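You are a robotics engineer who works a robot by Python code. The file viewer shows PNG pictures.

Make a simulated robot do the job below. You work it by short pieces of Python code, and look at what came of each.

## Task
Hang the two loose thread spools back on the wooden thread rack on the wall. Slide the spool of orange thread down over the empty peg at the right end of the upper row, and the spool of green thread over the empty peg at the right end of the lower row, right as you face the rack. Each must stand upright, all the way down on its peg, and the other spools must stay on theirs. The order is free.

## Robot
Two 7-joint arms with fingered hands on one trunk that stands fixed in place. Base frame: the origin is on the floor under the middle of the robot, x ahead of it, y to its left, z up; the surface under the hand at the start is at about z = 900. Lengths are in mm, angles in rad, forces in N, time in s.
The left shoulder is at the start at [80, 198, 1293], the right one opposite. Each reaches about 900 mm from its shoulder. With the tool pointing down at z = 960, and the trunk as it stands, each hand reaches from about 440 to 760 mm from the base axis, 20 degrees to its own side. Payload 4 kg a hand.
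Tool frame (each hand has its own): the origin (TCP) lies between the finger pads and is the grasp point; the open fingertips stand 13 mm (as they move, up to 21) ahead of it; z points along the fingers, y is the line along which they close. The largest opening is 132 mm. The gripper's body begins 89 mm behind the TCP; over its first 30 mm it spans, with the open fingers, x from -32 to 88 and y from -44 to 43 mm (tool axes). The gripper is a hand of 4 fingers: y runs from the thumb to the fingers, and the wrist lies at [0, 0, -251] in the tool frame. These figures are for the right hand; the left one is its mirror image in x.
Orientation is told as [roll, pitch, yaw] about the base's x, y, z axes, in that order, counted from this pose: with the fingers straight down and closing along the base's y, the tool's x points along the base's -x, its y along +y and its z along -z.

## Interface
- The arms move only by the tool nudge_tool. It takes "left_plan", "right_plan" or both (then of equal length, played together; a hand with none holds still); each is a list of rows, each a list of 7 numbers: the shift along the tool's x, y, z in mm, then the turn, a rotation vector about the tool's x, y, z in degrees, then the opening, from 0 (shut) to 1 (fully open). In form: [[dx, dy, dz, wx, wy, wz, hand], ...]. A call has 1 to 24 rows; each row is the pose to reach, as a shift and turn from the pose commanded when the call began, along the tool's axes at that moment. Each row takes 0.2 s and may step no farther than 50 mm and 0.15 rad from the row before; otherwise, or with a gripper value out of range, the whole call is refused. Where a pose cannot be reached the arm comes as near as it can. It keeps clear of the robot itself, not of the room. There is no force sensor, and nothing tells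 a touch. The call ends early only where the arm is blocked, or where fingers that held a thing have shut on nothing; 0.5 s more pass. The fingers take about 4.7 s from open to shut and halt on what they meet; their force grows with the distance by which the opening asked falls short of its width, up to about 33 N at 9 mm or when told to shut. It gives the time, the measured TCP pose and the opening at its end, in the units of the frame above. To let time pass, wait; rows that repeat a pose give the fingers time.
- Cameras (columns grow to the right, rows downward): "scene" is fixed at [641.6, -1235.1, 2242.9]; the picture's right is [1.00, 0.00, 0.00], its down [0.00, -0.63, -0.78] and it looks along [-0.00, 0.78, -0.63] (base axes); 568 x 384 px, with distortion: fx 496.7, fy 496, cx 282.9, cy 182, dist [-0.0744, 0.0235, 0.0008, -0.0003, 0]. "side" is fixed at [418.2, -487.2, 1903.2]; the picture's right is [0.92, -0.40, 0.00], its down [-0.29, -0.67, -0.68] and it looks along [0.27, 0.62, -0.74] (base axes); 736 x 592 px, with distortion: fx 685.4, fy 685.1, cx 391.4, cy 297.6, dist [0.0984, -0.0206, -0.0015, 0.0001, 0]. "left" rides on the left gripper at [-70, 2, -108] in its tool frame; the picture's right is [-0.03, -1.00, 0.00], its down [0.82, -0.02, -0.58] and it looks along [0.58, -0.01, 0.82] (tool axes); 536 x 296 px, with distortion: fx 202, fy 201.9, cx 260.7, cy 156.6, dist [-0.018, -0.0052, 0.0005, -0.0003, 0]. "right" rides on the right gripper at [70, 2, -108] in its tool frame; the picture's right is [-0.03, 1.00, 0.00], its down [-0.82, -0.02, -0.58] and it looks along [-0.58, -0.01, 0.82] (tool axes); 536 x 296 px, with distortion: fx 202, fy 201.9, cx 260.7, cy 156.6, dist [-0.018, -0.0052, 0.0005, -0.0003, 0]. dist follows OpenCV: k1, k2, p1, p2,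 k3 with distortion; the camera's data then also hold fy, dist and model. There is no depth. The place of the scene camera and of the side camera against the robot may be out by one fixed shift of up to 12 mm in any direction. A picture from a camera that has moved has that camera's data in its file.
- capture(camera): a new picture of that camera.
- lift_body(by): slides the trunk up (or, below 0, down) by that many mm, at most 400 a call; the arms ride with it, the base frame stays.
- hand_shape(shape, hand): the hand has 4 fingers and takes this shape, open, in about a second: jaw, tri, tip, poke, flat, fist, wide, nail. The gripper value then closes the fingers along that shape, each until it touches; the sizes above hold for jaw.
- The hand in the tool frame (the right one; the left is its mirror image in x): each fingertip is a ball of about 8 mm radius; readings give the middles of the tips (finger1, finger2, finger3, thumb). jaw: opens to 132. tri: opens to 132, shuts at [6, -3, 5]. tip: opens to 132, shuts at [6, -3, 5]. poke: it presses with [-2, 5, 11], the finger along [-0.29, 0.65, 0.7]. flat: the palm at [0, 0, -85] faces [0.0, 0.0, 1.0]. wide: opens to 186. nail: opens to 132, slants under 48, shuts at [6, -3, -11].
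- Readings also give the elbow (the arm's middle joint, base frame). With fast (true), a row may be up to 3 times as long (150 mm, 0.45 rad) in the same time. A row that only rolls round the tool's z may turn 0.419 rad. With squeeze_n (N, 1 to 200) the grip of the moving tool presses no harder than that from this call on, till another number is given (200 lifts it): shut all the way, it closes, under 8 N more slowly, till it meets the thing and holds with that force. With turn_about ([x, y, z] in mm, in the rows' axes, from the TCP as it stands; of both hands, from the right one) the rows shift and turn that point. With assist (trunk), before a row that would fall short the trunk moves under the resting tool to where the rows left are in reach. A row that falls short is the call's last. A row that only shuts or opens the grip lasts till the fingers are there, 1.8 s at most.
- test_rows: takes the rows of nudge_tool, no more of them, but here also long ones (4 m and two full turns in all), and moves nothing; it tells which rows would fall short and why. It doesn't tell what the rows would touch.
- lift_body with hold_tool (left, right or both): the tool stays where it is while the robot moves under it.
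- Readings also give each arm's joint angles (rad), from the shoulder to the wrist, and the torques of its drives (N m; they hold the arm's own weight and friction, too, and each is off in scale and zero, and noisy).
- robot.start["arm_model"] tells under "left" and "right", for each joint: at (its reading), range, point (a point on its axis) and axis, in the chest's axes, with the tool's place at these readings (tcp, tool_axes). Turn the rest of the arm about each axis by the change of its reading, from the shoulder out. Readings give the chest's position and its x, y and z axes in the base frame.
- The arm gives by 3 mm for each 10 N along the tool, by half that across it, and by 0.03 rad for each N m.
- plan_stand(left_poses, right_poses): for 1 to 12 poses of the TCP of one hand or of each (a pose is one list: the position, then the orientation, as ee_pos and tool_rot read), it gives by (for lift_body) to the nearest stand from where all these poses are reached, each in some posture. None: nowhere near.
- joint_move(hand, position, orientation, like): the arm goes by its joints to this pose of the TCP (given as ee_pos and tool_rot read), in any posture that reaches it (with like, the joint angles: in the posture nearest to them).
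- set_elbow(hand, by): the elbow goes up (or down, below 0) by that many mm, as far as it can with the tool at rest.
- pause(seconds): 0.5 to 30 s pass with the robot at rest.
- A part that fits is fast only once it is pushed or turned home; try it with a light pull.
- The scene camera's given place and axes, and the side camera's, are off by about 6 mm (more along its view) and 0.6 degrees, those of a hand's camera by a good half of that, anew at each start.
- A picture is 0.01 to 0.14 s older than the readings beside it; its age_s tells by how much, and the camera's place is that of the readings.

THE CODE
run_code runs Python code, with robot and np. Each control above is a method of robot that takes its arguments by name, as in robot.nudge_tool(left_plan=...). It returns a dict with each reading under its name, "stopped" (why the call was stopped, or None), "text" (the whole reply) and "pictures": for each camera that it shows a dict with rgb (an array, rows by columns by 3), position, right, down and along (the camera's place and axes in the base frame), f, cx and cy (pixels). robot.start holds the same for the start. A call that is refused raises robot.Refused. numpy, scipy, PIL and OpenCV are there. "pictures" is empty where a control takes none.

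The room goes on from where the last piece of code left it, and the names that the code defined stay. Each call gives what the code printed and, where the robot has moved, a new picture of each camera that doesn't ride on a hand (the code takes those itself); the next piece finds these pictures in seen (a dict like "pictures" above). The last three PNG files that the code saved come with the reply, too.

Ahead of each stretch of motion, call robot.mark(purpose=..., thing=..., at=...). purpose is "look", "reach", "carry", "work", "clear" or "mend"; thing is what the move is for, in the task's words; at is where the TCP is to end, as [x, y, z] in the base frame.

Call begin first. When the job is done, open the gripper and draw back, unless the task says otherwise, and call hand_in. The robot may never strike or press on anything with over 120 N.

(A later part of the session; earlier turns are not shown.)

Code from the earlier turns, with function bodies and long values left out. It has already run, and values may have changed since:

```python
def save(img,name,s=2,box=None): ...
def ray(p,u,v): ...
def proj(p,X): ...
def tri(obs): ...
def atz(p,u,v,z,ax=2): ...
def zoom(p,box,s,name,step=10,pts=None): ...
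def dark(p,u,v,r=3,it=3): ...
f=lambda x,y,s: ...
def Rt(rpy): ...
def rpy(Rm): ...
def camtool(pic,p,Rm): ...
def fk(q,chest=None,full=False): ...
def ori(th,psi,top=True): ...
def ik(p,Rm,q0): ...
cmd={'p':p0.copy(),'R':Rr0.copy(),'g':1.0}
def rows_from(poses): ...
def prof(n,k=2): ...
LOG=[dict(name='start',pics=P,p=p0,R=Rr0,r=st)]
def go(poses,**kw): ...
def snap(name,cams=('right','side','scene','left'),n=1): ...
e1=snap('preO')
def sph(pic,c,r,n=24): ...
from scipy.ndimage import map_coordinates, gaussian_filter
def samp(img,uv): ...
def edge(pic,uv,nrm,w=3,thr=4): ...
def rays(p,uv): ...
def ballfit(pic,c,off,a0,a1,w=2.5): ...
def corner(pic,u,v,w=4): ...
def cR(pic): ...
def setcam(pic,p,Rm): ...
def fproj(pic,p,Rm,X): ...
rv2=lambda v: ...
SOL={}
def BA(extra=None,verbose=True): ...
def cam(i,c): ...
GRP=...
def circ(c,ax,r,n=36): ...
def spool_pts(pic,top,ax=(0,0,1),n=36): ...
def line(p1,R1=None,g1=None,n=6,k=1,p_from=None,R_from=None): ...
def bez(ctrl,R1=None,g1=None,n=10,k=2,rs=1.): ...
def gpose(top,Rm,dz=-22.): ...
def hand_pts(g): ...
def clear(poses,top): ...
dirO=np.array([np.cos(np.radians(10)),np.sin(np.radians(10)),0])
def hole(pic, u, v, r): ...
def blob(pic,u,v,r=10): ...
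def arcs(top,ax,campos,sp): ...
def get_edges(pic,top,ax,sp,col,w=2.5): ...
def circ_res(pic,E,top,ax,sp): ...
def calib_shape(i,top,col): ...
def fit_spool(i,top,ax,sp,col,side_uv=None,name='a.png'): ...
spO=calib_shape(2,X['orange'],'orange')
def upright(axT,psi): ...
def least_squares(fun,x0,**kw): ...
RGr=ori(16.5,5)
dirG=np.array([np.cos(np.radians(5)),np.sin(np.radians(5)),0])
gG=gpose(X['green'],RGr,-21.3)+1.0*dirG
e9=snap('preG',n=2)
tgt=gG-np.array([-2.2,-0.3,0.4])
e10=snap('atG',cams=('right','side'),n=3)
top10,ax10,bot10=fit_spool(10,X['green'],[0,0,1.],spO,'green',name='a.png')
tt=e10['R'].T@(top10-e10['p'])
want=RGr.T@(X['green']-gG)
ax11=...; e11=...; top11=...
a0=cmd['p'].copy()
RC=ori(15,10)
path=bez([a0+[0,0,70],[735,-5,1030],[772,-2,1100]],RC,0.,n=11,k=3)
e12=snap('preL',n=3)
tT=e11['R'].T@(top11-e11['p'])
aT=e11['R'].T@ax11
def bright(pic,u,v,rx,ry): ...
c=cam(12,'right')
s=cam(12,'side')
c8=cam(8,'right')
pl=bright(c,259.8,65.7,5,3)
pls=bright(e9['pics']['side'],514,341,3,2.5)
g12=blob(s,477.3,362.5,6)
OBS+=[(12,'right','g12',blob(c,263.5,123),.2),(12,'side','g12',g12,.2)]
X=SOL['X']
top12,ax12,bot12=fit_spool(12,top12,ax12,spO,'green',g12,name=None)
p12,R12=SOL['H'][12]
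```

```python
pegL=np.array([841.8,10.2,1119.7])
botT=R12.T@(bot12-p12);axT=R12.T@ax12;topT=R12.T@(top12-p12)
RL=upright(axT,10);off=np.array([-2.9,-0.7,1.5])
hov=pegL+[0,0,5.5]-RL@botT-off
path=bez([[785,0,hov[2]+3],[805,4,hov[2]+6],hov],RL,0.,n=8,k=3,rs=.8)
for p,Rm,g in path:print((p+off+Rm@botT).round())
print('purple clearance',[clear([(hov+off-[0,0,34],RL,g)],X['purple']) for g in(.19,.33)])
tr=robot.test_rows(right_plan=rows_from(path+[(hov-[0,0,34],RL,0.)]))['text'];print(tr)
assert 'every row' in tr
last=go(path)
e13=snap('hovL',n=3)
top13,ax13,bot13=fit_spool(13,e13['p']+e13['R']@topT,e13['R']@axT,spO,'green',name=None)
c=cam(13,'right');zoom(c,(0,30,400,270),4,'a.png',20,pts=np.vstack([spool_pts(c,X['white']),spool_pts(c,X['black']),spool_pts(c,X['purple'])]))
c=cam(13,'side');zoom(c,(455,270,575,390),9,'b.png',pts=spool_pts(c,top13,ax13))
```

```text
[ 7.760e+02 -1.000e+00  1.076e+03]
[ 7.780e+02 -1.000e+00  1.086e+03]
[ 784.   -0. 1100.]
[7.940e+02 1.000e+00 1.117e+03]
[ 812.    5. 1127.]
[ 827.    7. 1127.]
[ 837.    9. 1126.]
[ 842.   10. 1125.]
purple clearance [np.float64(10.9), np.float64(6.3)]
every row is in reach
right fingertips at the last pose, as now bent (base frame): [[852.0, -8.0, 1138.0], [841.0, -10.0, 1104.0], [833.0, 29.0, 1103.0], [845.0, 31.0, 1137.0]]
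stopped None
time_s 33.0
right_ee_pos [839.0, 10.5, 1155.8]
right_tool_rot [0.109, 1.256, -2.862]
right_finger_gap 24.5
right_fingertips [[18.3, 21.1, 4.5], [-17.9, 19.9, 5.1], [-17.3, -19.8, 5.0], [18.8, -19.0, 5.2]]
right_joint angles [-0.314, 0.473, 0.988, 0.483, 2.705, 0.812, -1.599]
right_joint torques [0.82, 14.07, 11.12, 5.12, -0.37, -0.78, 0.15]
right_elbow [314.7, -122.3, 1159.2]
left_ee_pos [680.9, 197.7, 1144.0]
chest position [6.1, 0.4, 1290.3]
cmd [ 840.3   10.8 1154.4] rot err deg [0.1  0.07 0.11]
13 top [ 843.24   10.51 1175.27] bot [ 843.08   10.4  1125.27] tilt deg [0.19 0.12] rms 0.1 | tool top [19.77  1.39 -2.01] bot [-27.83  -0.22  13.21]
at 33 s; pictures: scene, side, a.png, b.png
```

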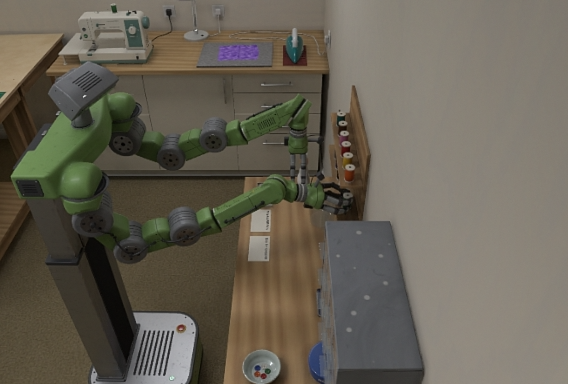

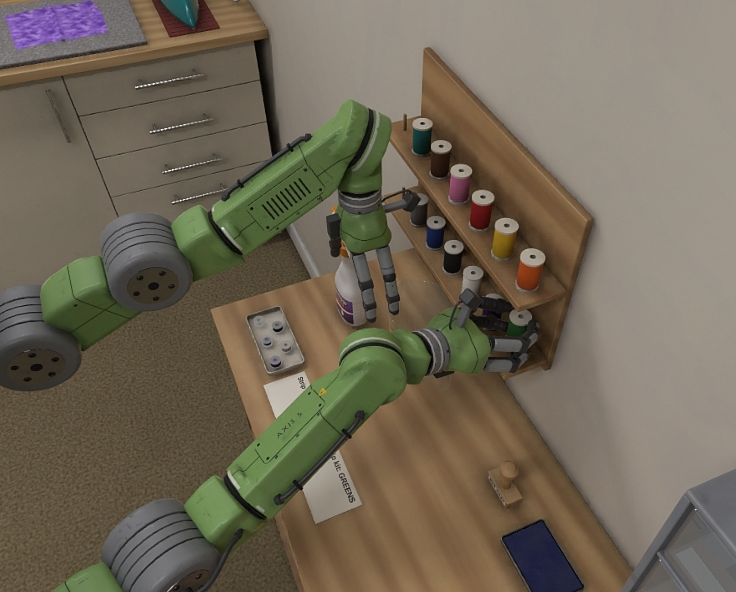

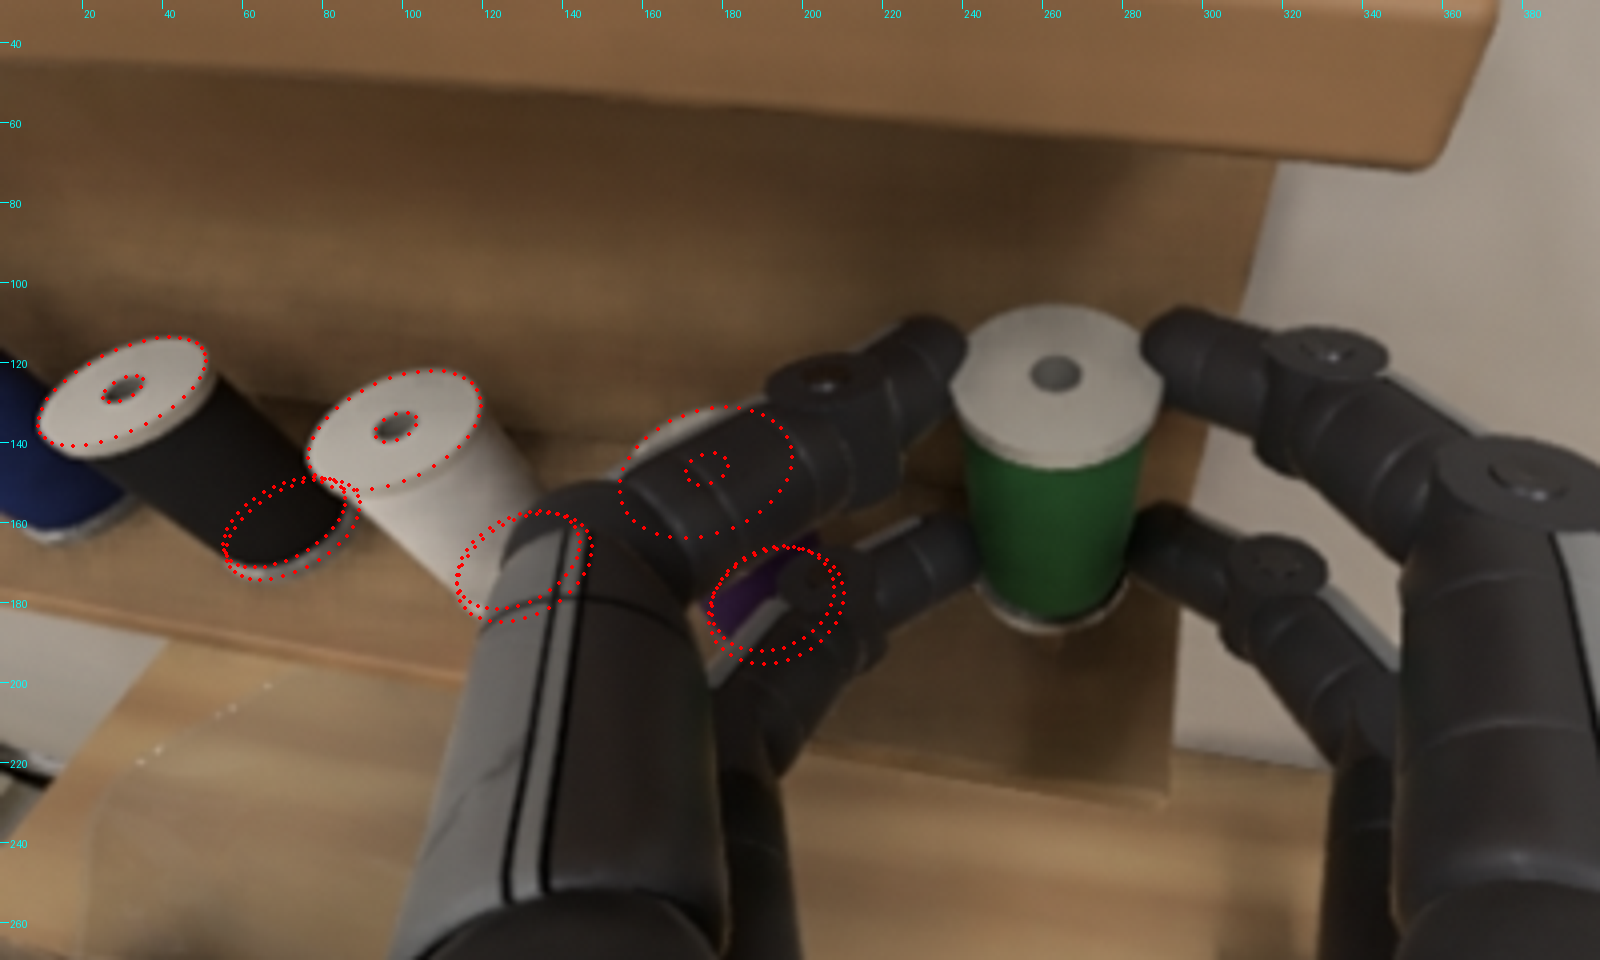

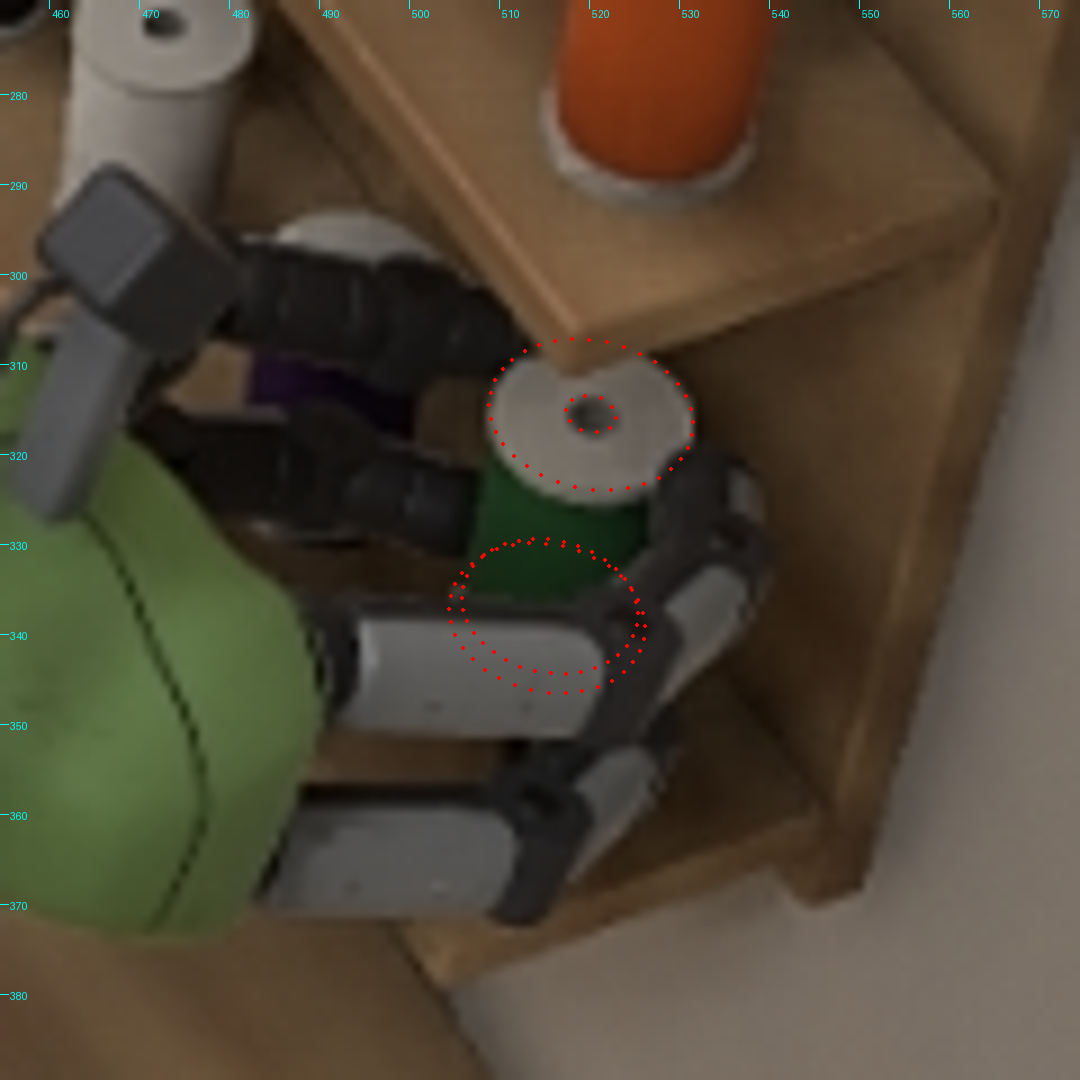

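```python
c=cam(13,'right');s=cam(13,'side')
for k in('white','black'): OBS.append((13,'right',k,blob(c,*proj(c,X[k]),9),.2))
g13=blob(s,520.2,315.7,4.2)
OBS+=[(13,'right','g13',blob(c,263.5,123),.2),(13,'side','g13',g13,.2)]
BA(verbose=False);X=SOL['X'];print({k:X[k].round(2) for k in('pegL','pegU','purple','white','g13')})
top13,ax13,bot13=fit_spool(13,top13,ax13,spO,'green',g13,name='a.png')
print('err',(X['pegL']-bot13).round(2))
c=cam(13,'right');cc=dict(c);cc['rgb']=np.clip(c['rgb']*2.2,0,255)
zoom(cc,(235,165,290,205),18,'b.png',5,pts=proj(c,circ(X['pegL']-[0,0,28],[0,0,1],2.5,10)))
```

```text
cost 25.326528755555753 n 173 2
{'pegL': array([ 841.58,   10.18, 1119.66]), 'pegU': array([ 841.95,   10.39, 1269.45]), 'purple': array([ 841.99,   75.58, 1141.57]), 'white': array([ 841.76,  140.17, 1141.69]), 'g13': array([ 843.39,   10.14, 1175.04])}
13 top [ 843.02   10.1  1175.43] bot [ 842.87   10.04 1125.43] tilt deg [0.17 0.07] rms 0.11 | tool top [19.75  1.4  -1.98] bot [-27.85  -0.23  13.24]
err [-1.3   0.14 -5.78]
at 33 s; pictures: a.png, b.png
```

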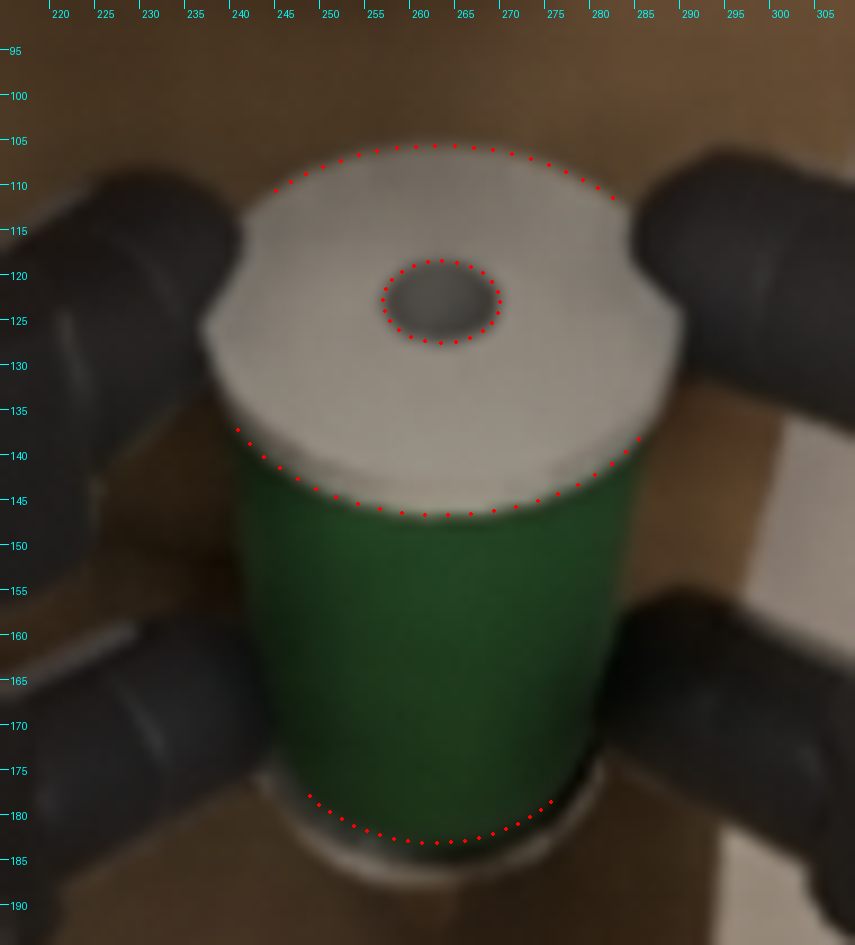

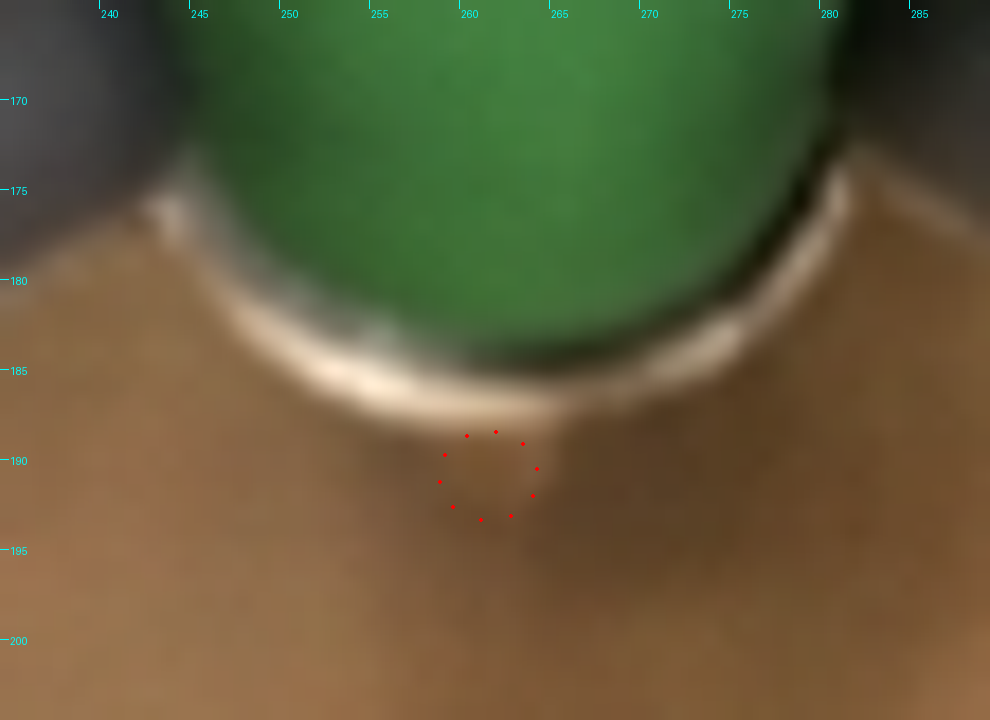

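```python
p13,R13=SOL['H'][13];botT=R13.T@(bot13-p13);axT=R13.T@ax13;topT=R13.T@(top13-p13)
a=cmd['p']+[-0.9,0.1,0]
last=go([(a+[0,0,-d],RL,0.) for d in(1.5,4,6.5,9,12)])
e14=snap('inL',cams=('right','side'),n=2)
top14,ax14,bot14=fit_spool(14,e14['p']+e14['R']@topT,e14['R']@axT,spO,'green')
sh=np.linalg.norm(e14['R'].T@(bot14-e14['p'])-botT);print('shift in grip',sh,'sunk',e13['p'][2]-e14['p'][2])
i=14
if sh<0.9 and e13['p'][2]-e14['p'][2]>10.3:
    D=top13[2]-X['purple'][2]
    last=go([(a+[0.4*(d-12)/22,0,-d],RL,0.) for d in(15,20,25,29,32,D)])
    e15=snap('downL',cams=('right','side'),n=2);i=15
    top15,ax15,bot15=fit_spool(15,e15['p']+e15['R']@topT,e15['R']@axT,spO,'green')
c=cam(i,'right');zoom(c,(0,30,400,270),4,'c.png',20,pts=np.vstack([spool_pts(c,X['purple']),spool_pts(c,X['white'])]))
c=cam(i,'side');zoom(c,(455,270,575,390),9,'b.png',pts=spool_pts(c,np.r_[X['pegL'][:2],X['purple'][2]]))
```

```text
stopped None
time_s 34.5
right_ee_pos [837.9, 9.7, 1143.2]
right_tool_rot [0.111, 1.256, -2.862]
right_finger_gap 24.0
right_fingertips [[18.3, 21.1, 4.5], [-18.2, 19.3, 6.2], [-18.6, -20.2, 4.5], [18.8, -17.2, 5.1]]
right_joint angles [-0.316, 0.454, 0.977, 0.494, 2.705, 0.789, -1.585]
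right_joint torques [1.12, 14.25, 10.88, 4.87, -0.37, -0.86, 0.13]
right_elbow [308.3, -126.0, 1150.7]
left_ee_pos [680.8, 197.7, 1144.2]
chest position [5.9, 0.4, 1290.3]
cmd [ 839.4   10.9 1142.4] rot err deg [0.07 0.06 0.01]
14 top [ 842.25    9.52 1162.81] bot [ 842.46    9.84 1112.81] tilt deg [-0.24 -0.37] rms 0.09 | tool top [19.92  1.61 -1.98] bot [-27.53  -0.39  13.65]
shift in grip 0.5492128031181528 sunk 12.599999999999909
stopped None
time_s 36.1
right_ee_pos [837.7, 9.8, 1123.6]
right_tool_rot [0.113, 1.256, -2.86]
right_finger_gap 23.9
right_fingertips [[18.3, 21.1, 4.5], [-18.2, 19.3, 6.2], [-18.6, -20.2, 4.5], [18.8, -17.2, 5.1]]
right_joint angles [-0.314, 0.433, 0.949, 0.503, 2.705, 0.744, -1.557]
right_joint torques [0.98, 12.87, 10.35, 4.35, -0.32, -0.53, 0.17]
right_elbow [309.4, -122.7, 1139.0]
left_ee_pos [680.6, 197.7, 1144.3]
chest position [5.6, 0.3, 1290.3]
cmd [ 839.8   10.9 1120.6] rot err deg [0.03 0.05 0.01]
15 top [ 842.09    9.79 1143.26] bot [ 842.61   10.08 1093.26] tilt deg [-0.6  -0.33] rms 0.1 | tool top [20.    1.45 -1.93] bot [-27.36  -0.49  13.99]
at 36 s; pictures: scene, side, a.png, c.png, b.png
```

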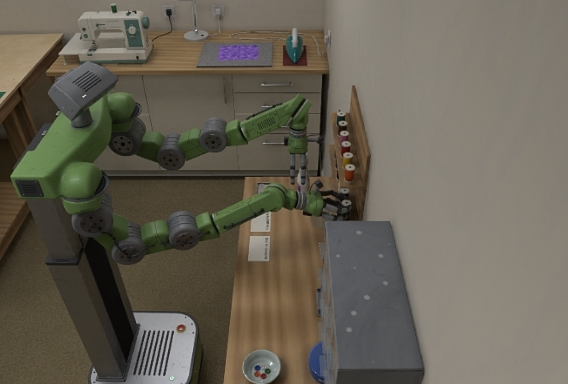

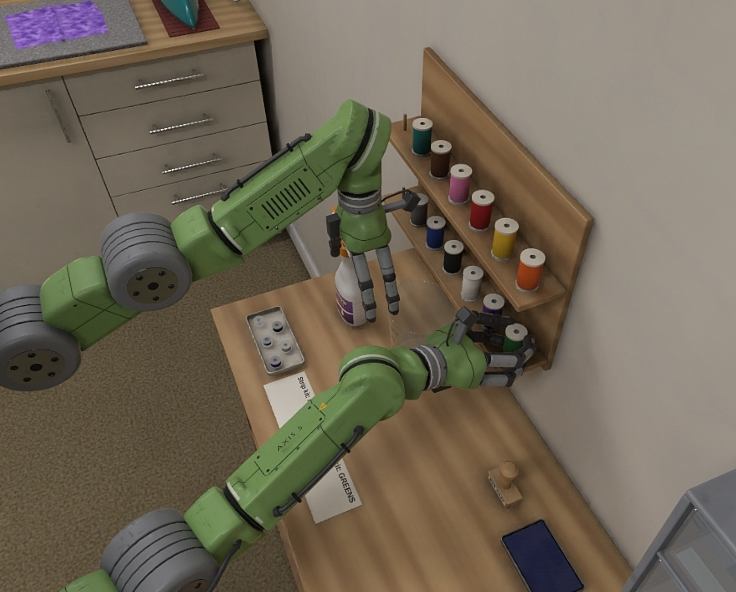

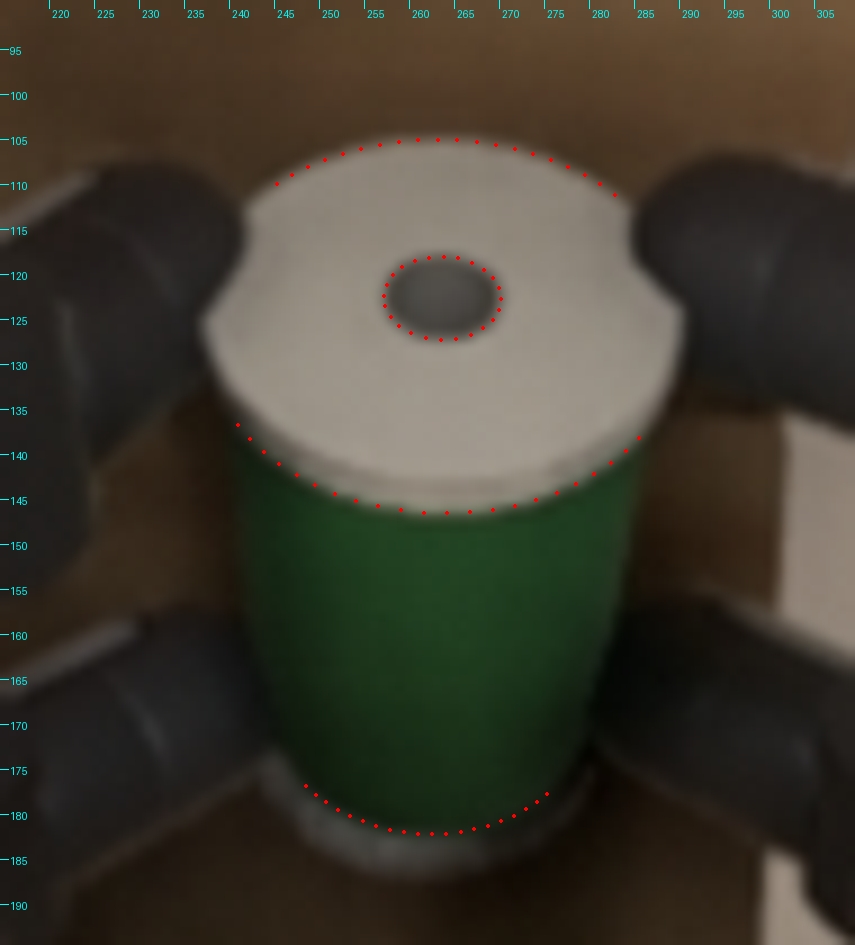

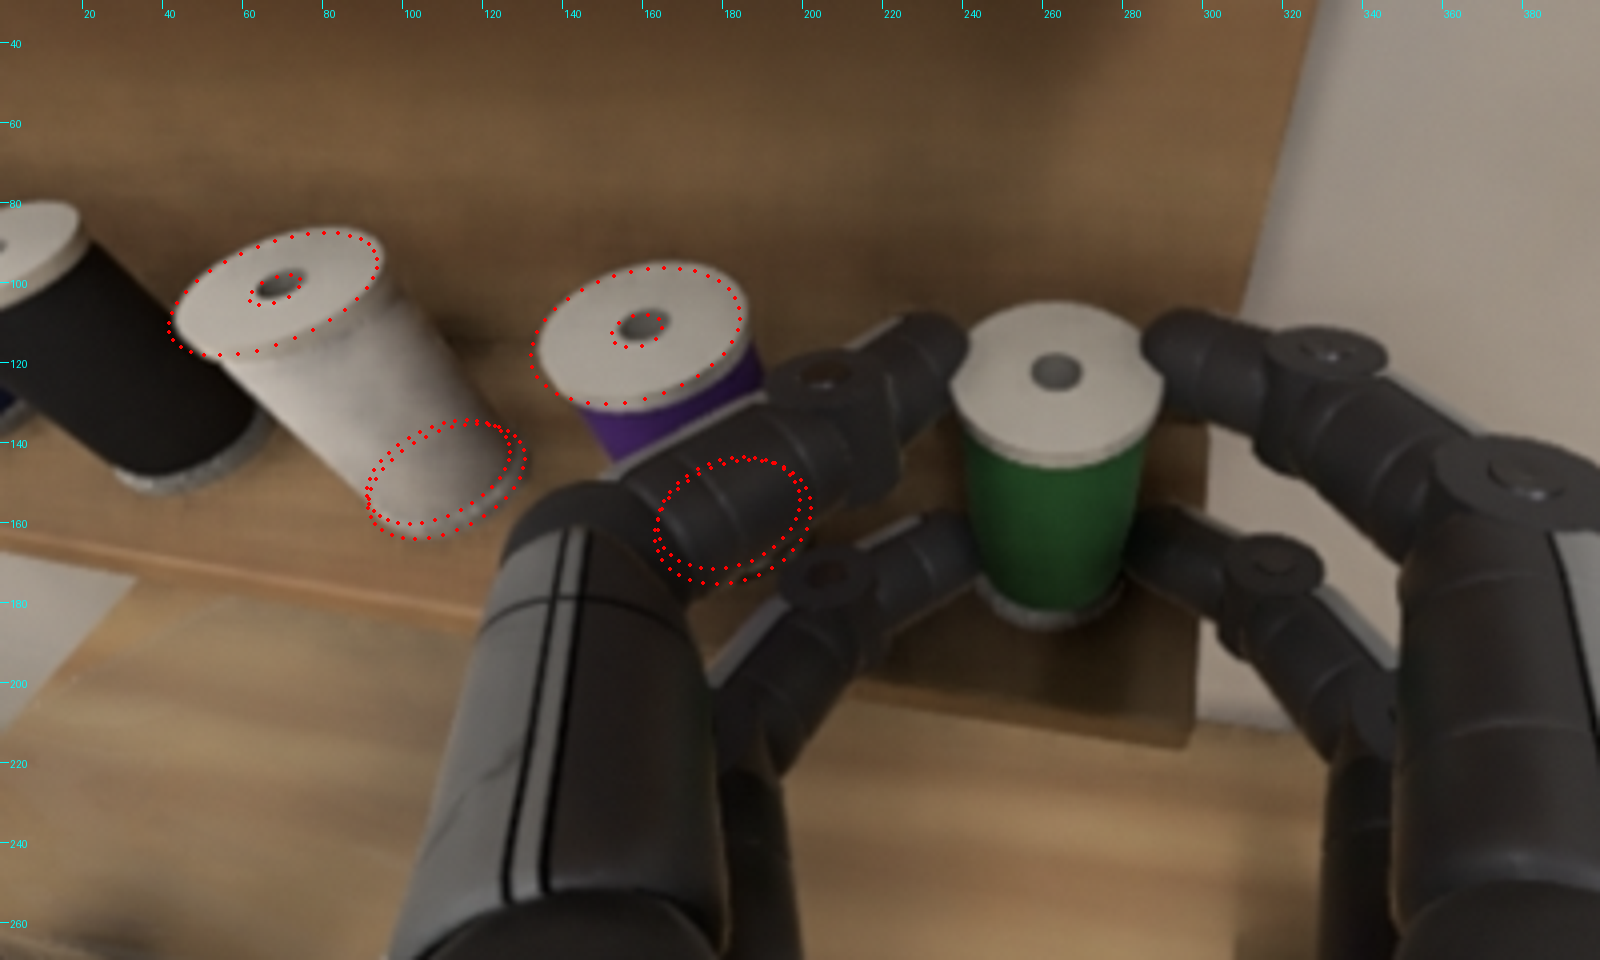

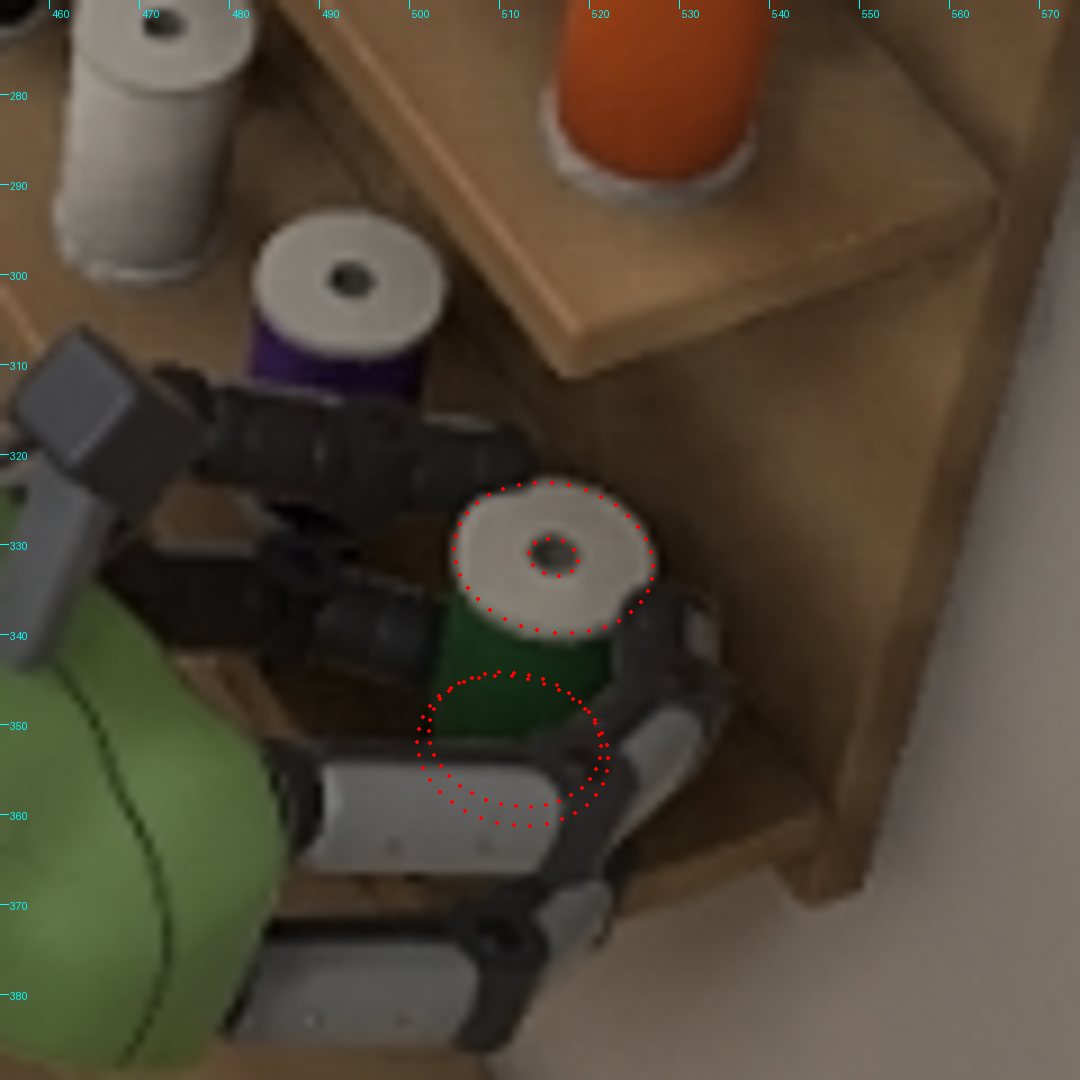

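```python
a=cmd['p'].copy();g=0.33
end=a-150*dirO+[0,-15,10]
robot.mark(purpose='clear',thing='spool of green thread',at=list(map(float,end.round())))
rows=[(a,RL,g)]+[(a-d*dirO+[0,0,d*.07],RL,g) for d in(5,15,30,48)]
for d,gg in zip((68,88,106,122,135,144,150),(.37,.41,.45,.49,.53,.57,.6)):
    rows.append((a-d*dirO+[0,-15*(d-48)/102,d/15],RL,gg))
last=go(rows)
e16=snap('end',n=3);i=len(LOG)-1
c=cam(i,'right');s=cam(i,'side')
gl=np.r_[X['pegL'][:2],X['purple'][2]];ou=np.r_[X['pegU'][:2],X['yellow'][2]]
for k,W in[('green',gl),('orange',ou)]+[(k,X[k]) for k in('yellow','red','pink','brown','teal','purple','white','black','blue')]:
    print(k,(blob(s,*proj(s,W),5)-proj(s,W)).round(2))
zoom(c,(0,0,400,180),4,'a.png',20,pts=np.vstack([spool_pts(c,gl,n=20),spool_pts(c,X['purple'],n=20)]))
zoom(s,(380,90,600,390),4,'b.png',20)
d=np.abs(s['rgb']*np.mean(e1['pics']['side']['rgb'][:80,480:])/np.mean(s['rgb'][:80,480:])-e1['pics']['side']['rgb']);save(np.clip(d*4,0,255),'c.png',1.6)
```

```text
stopped None
time_s 40.1
right_ee_pos [690.4, -29.7, 1130.7]
right_tool_rot [0.11, 1.257, -2.861]
right_finger_gap 77.8
right_fingertips [[18.1, 46.3, 4.8], [-17.8, 46.8, 5.2], [-17.8, -47.0, 5.5], [18.5, -48.2, 5.1]]
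right_joint angles [-0.332, -0.332, 1.421, 1.018, 2.662, 1.005, -1.684]
right_joint torques [0.64, 8.24, 10.65, 4.7, -0.49, -0.74, 0.18]
right_elbow [185.7, -161.8, 1083.8]
left_ee_pos [680.7, 197.4, 1144.1]
chest position [4.2, 0.4, 1291.4]
cmd [ 692.1  -30.1 1130.6] rot err deg [0.1  0.01 0.12]
green [ 0.21 -0.61]
orange [0.05 0.04]
yellow [-0.04  0.03]
red [-0.2   0.05]
pink [-0.17  0.06]
brown [-0.1  0.1]
teal [-0.1  -0.04]
purple [0.   0.25]
white [-0.09  0.05]
black [-0.04  0.2 ]
blue [-0.25  0.32]
at 40 s; pictures: scene, side, a.png, b.png, c.png
```

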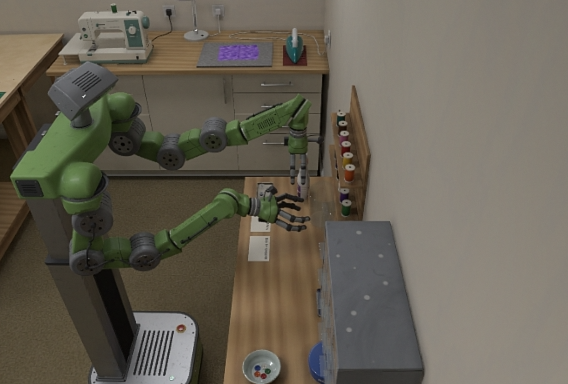

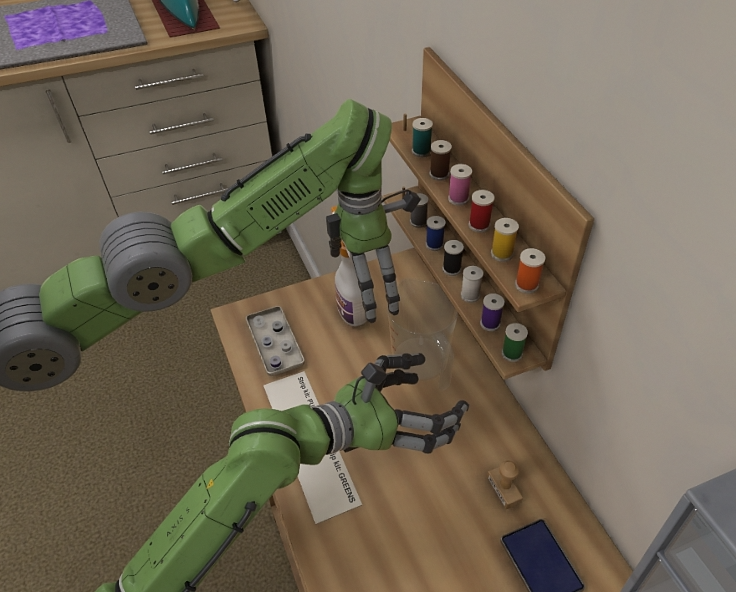

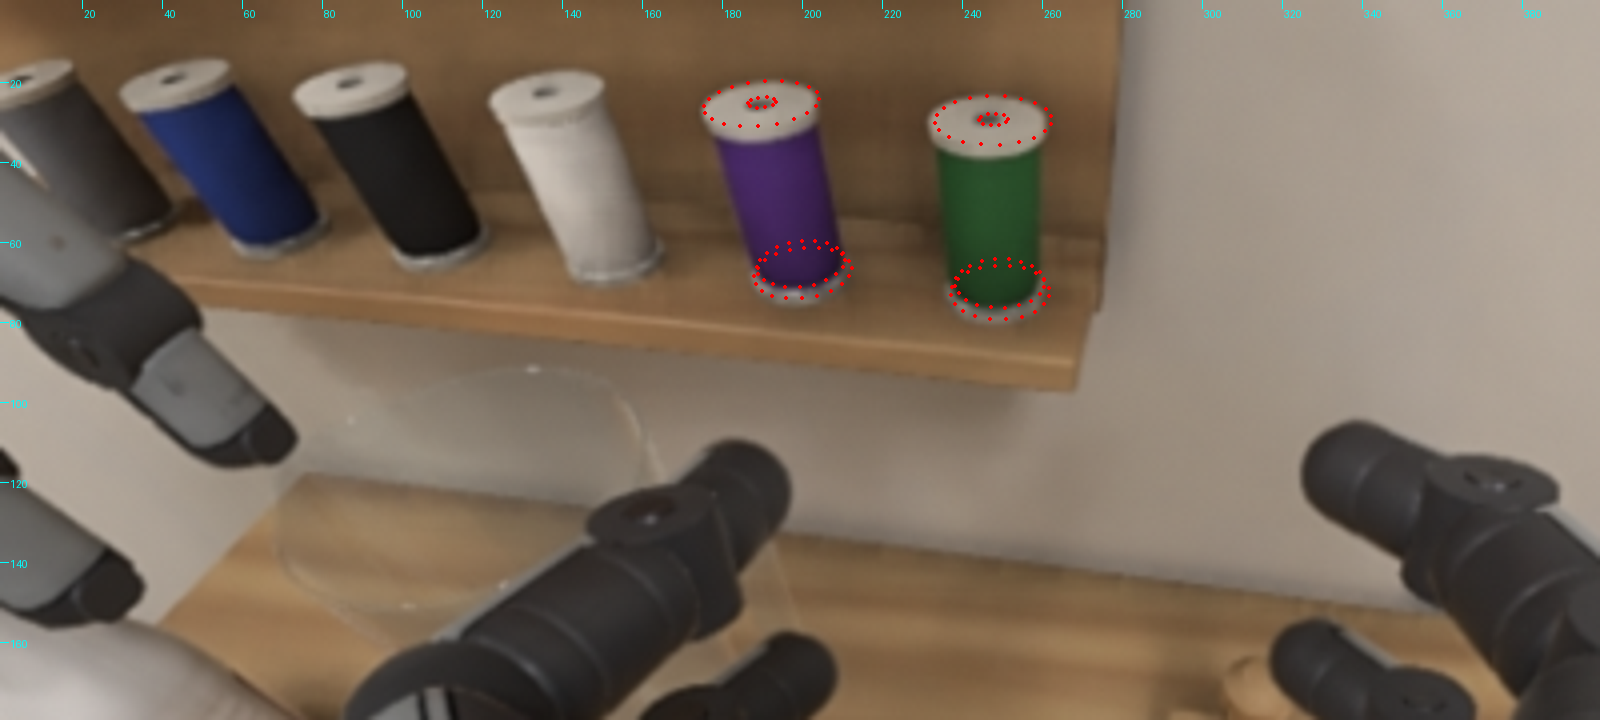

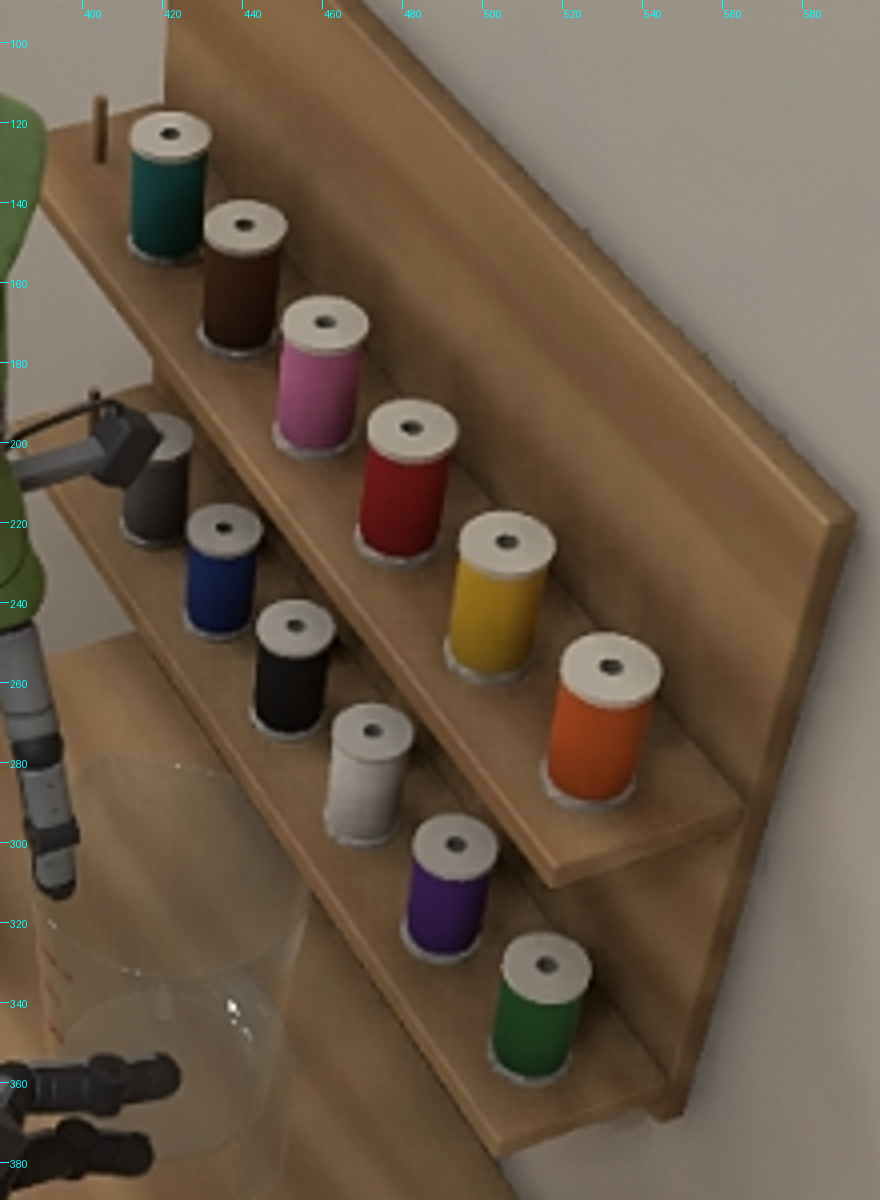

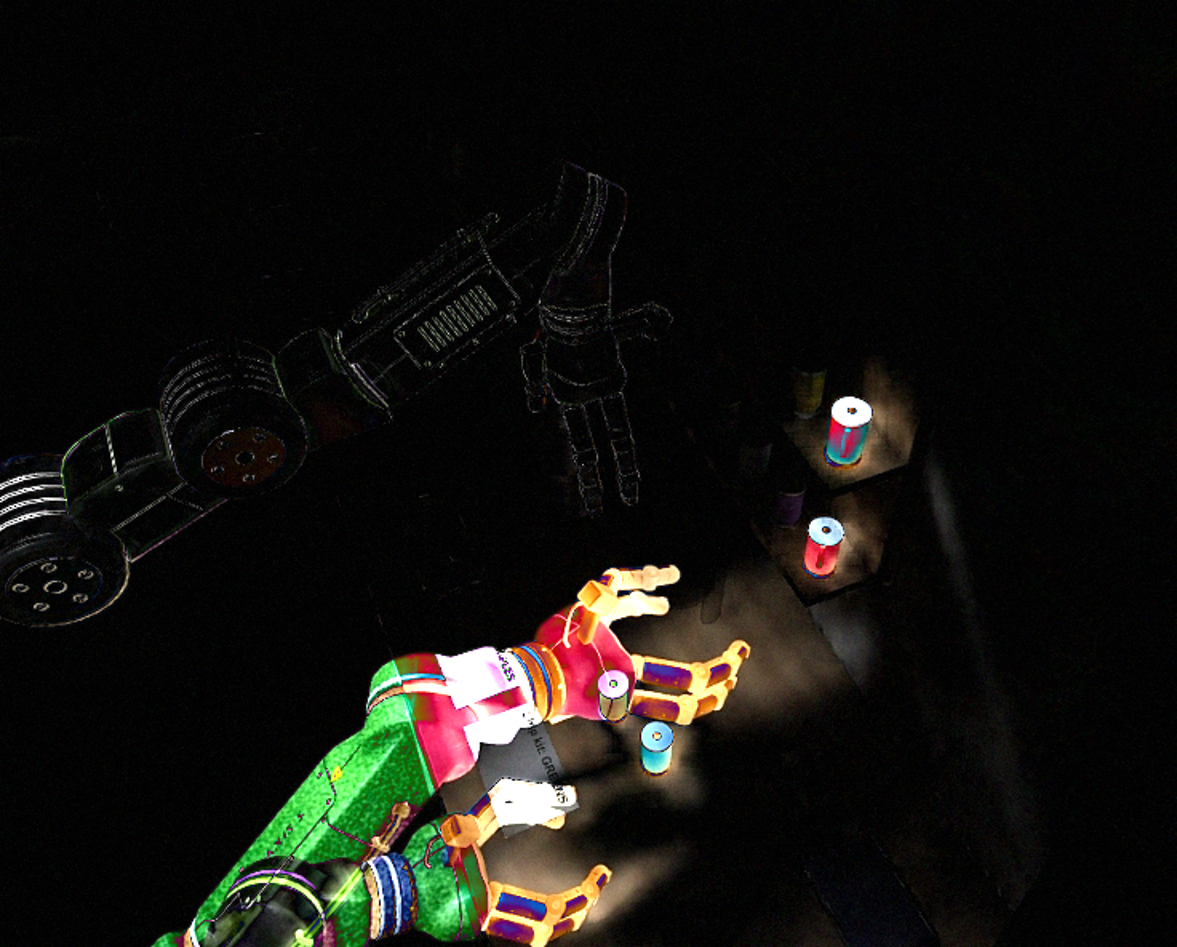

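Request:
hand_in()

```text
Handed in.
```

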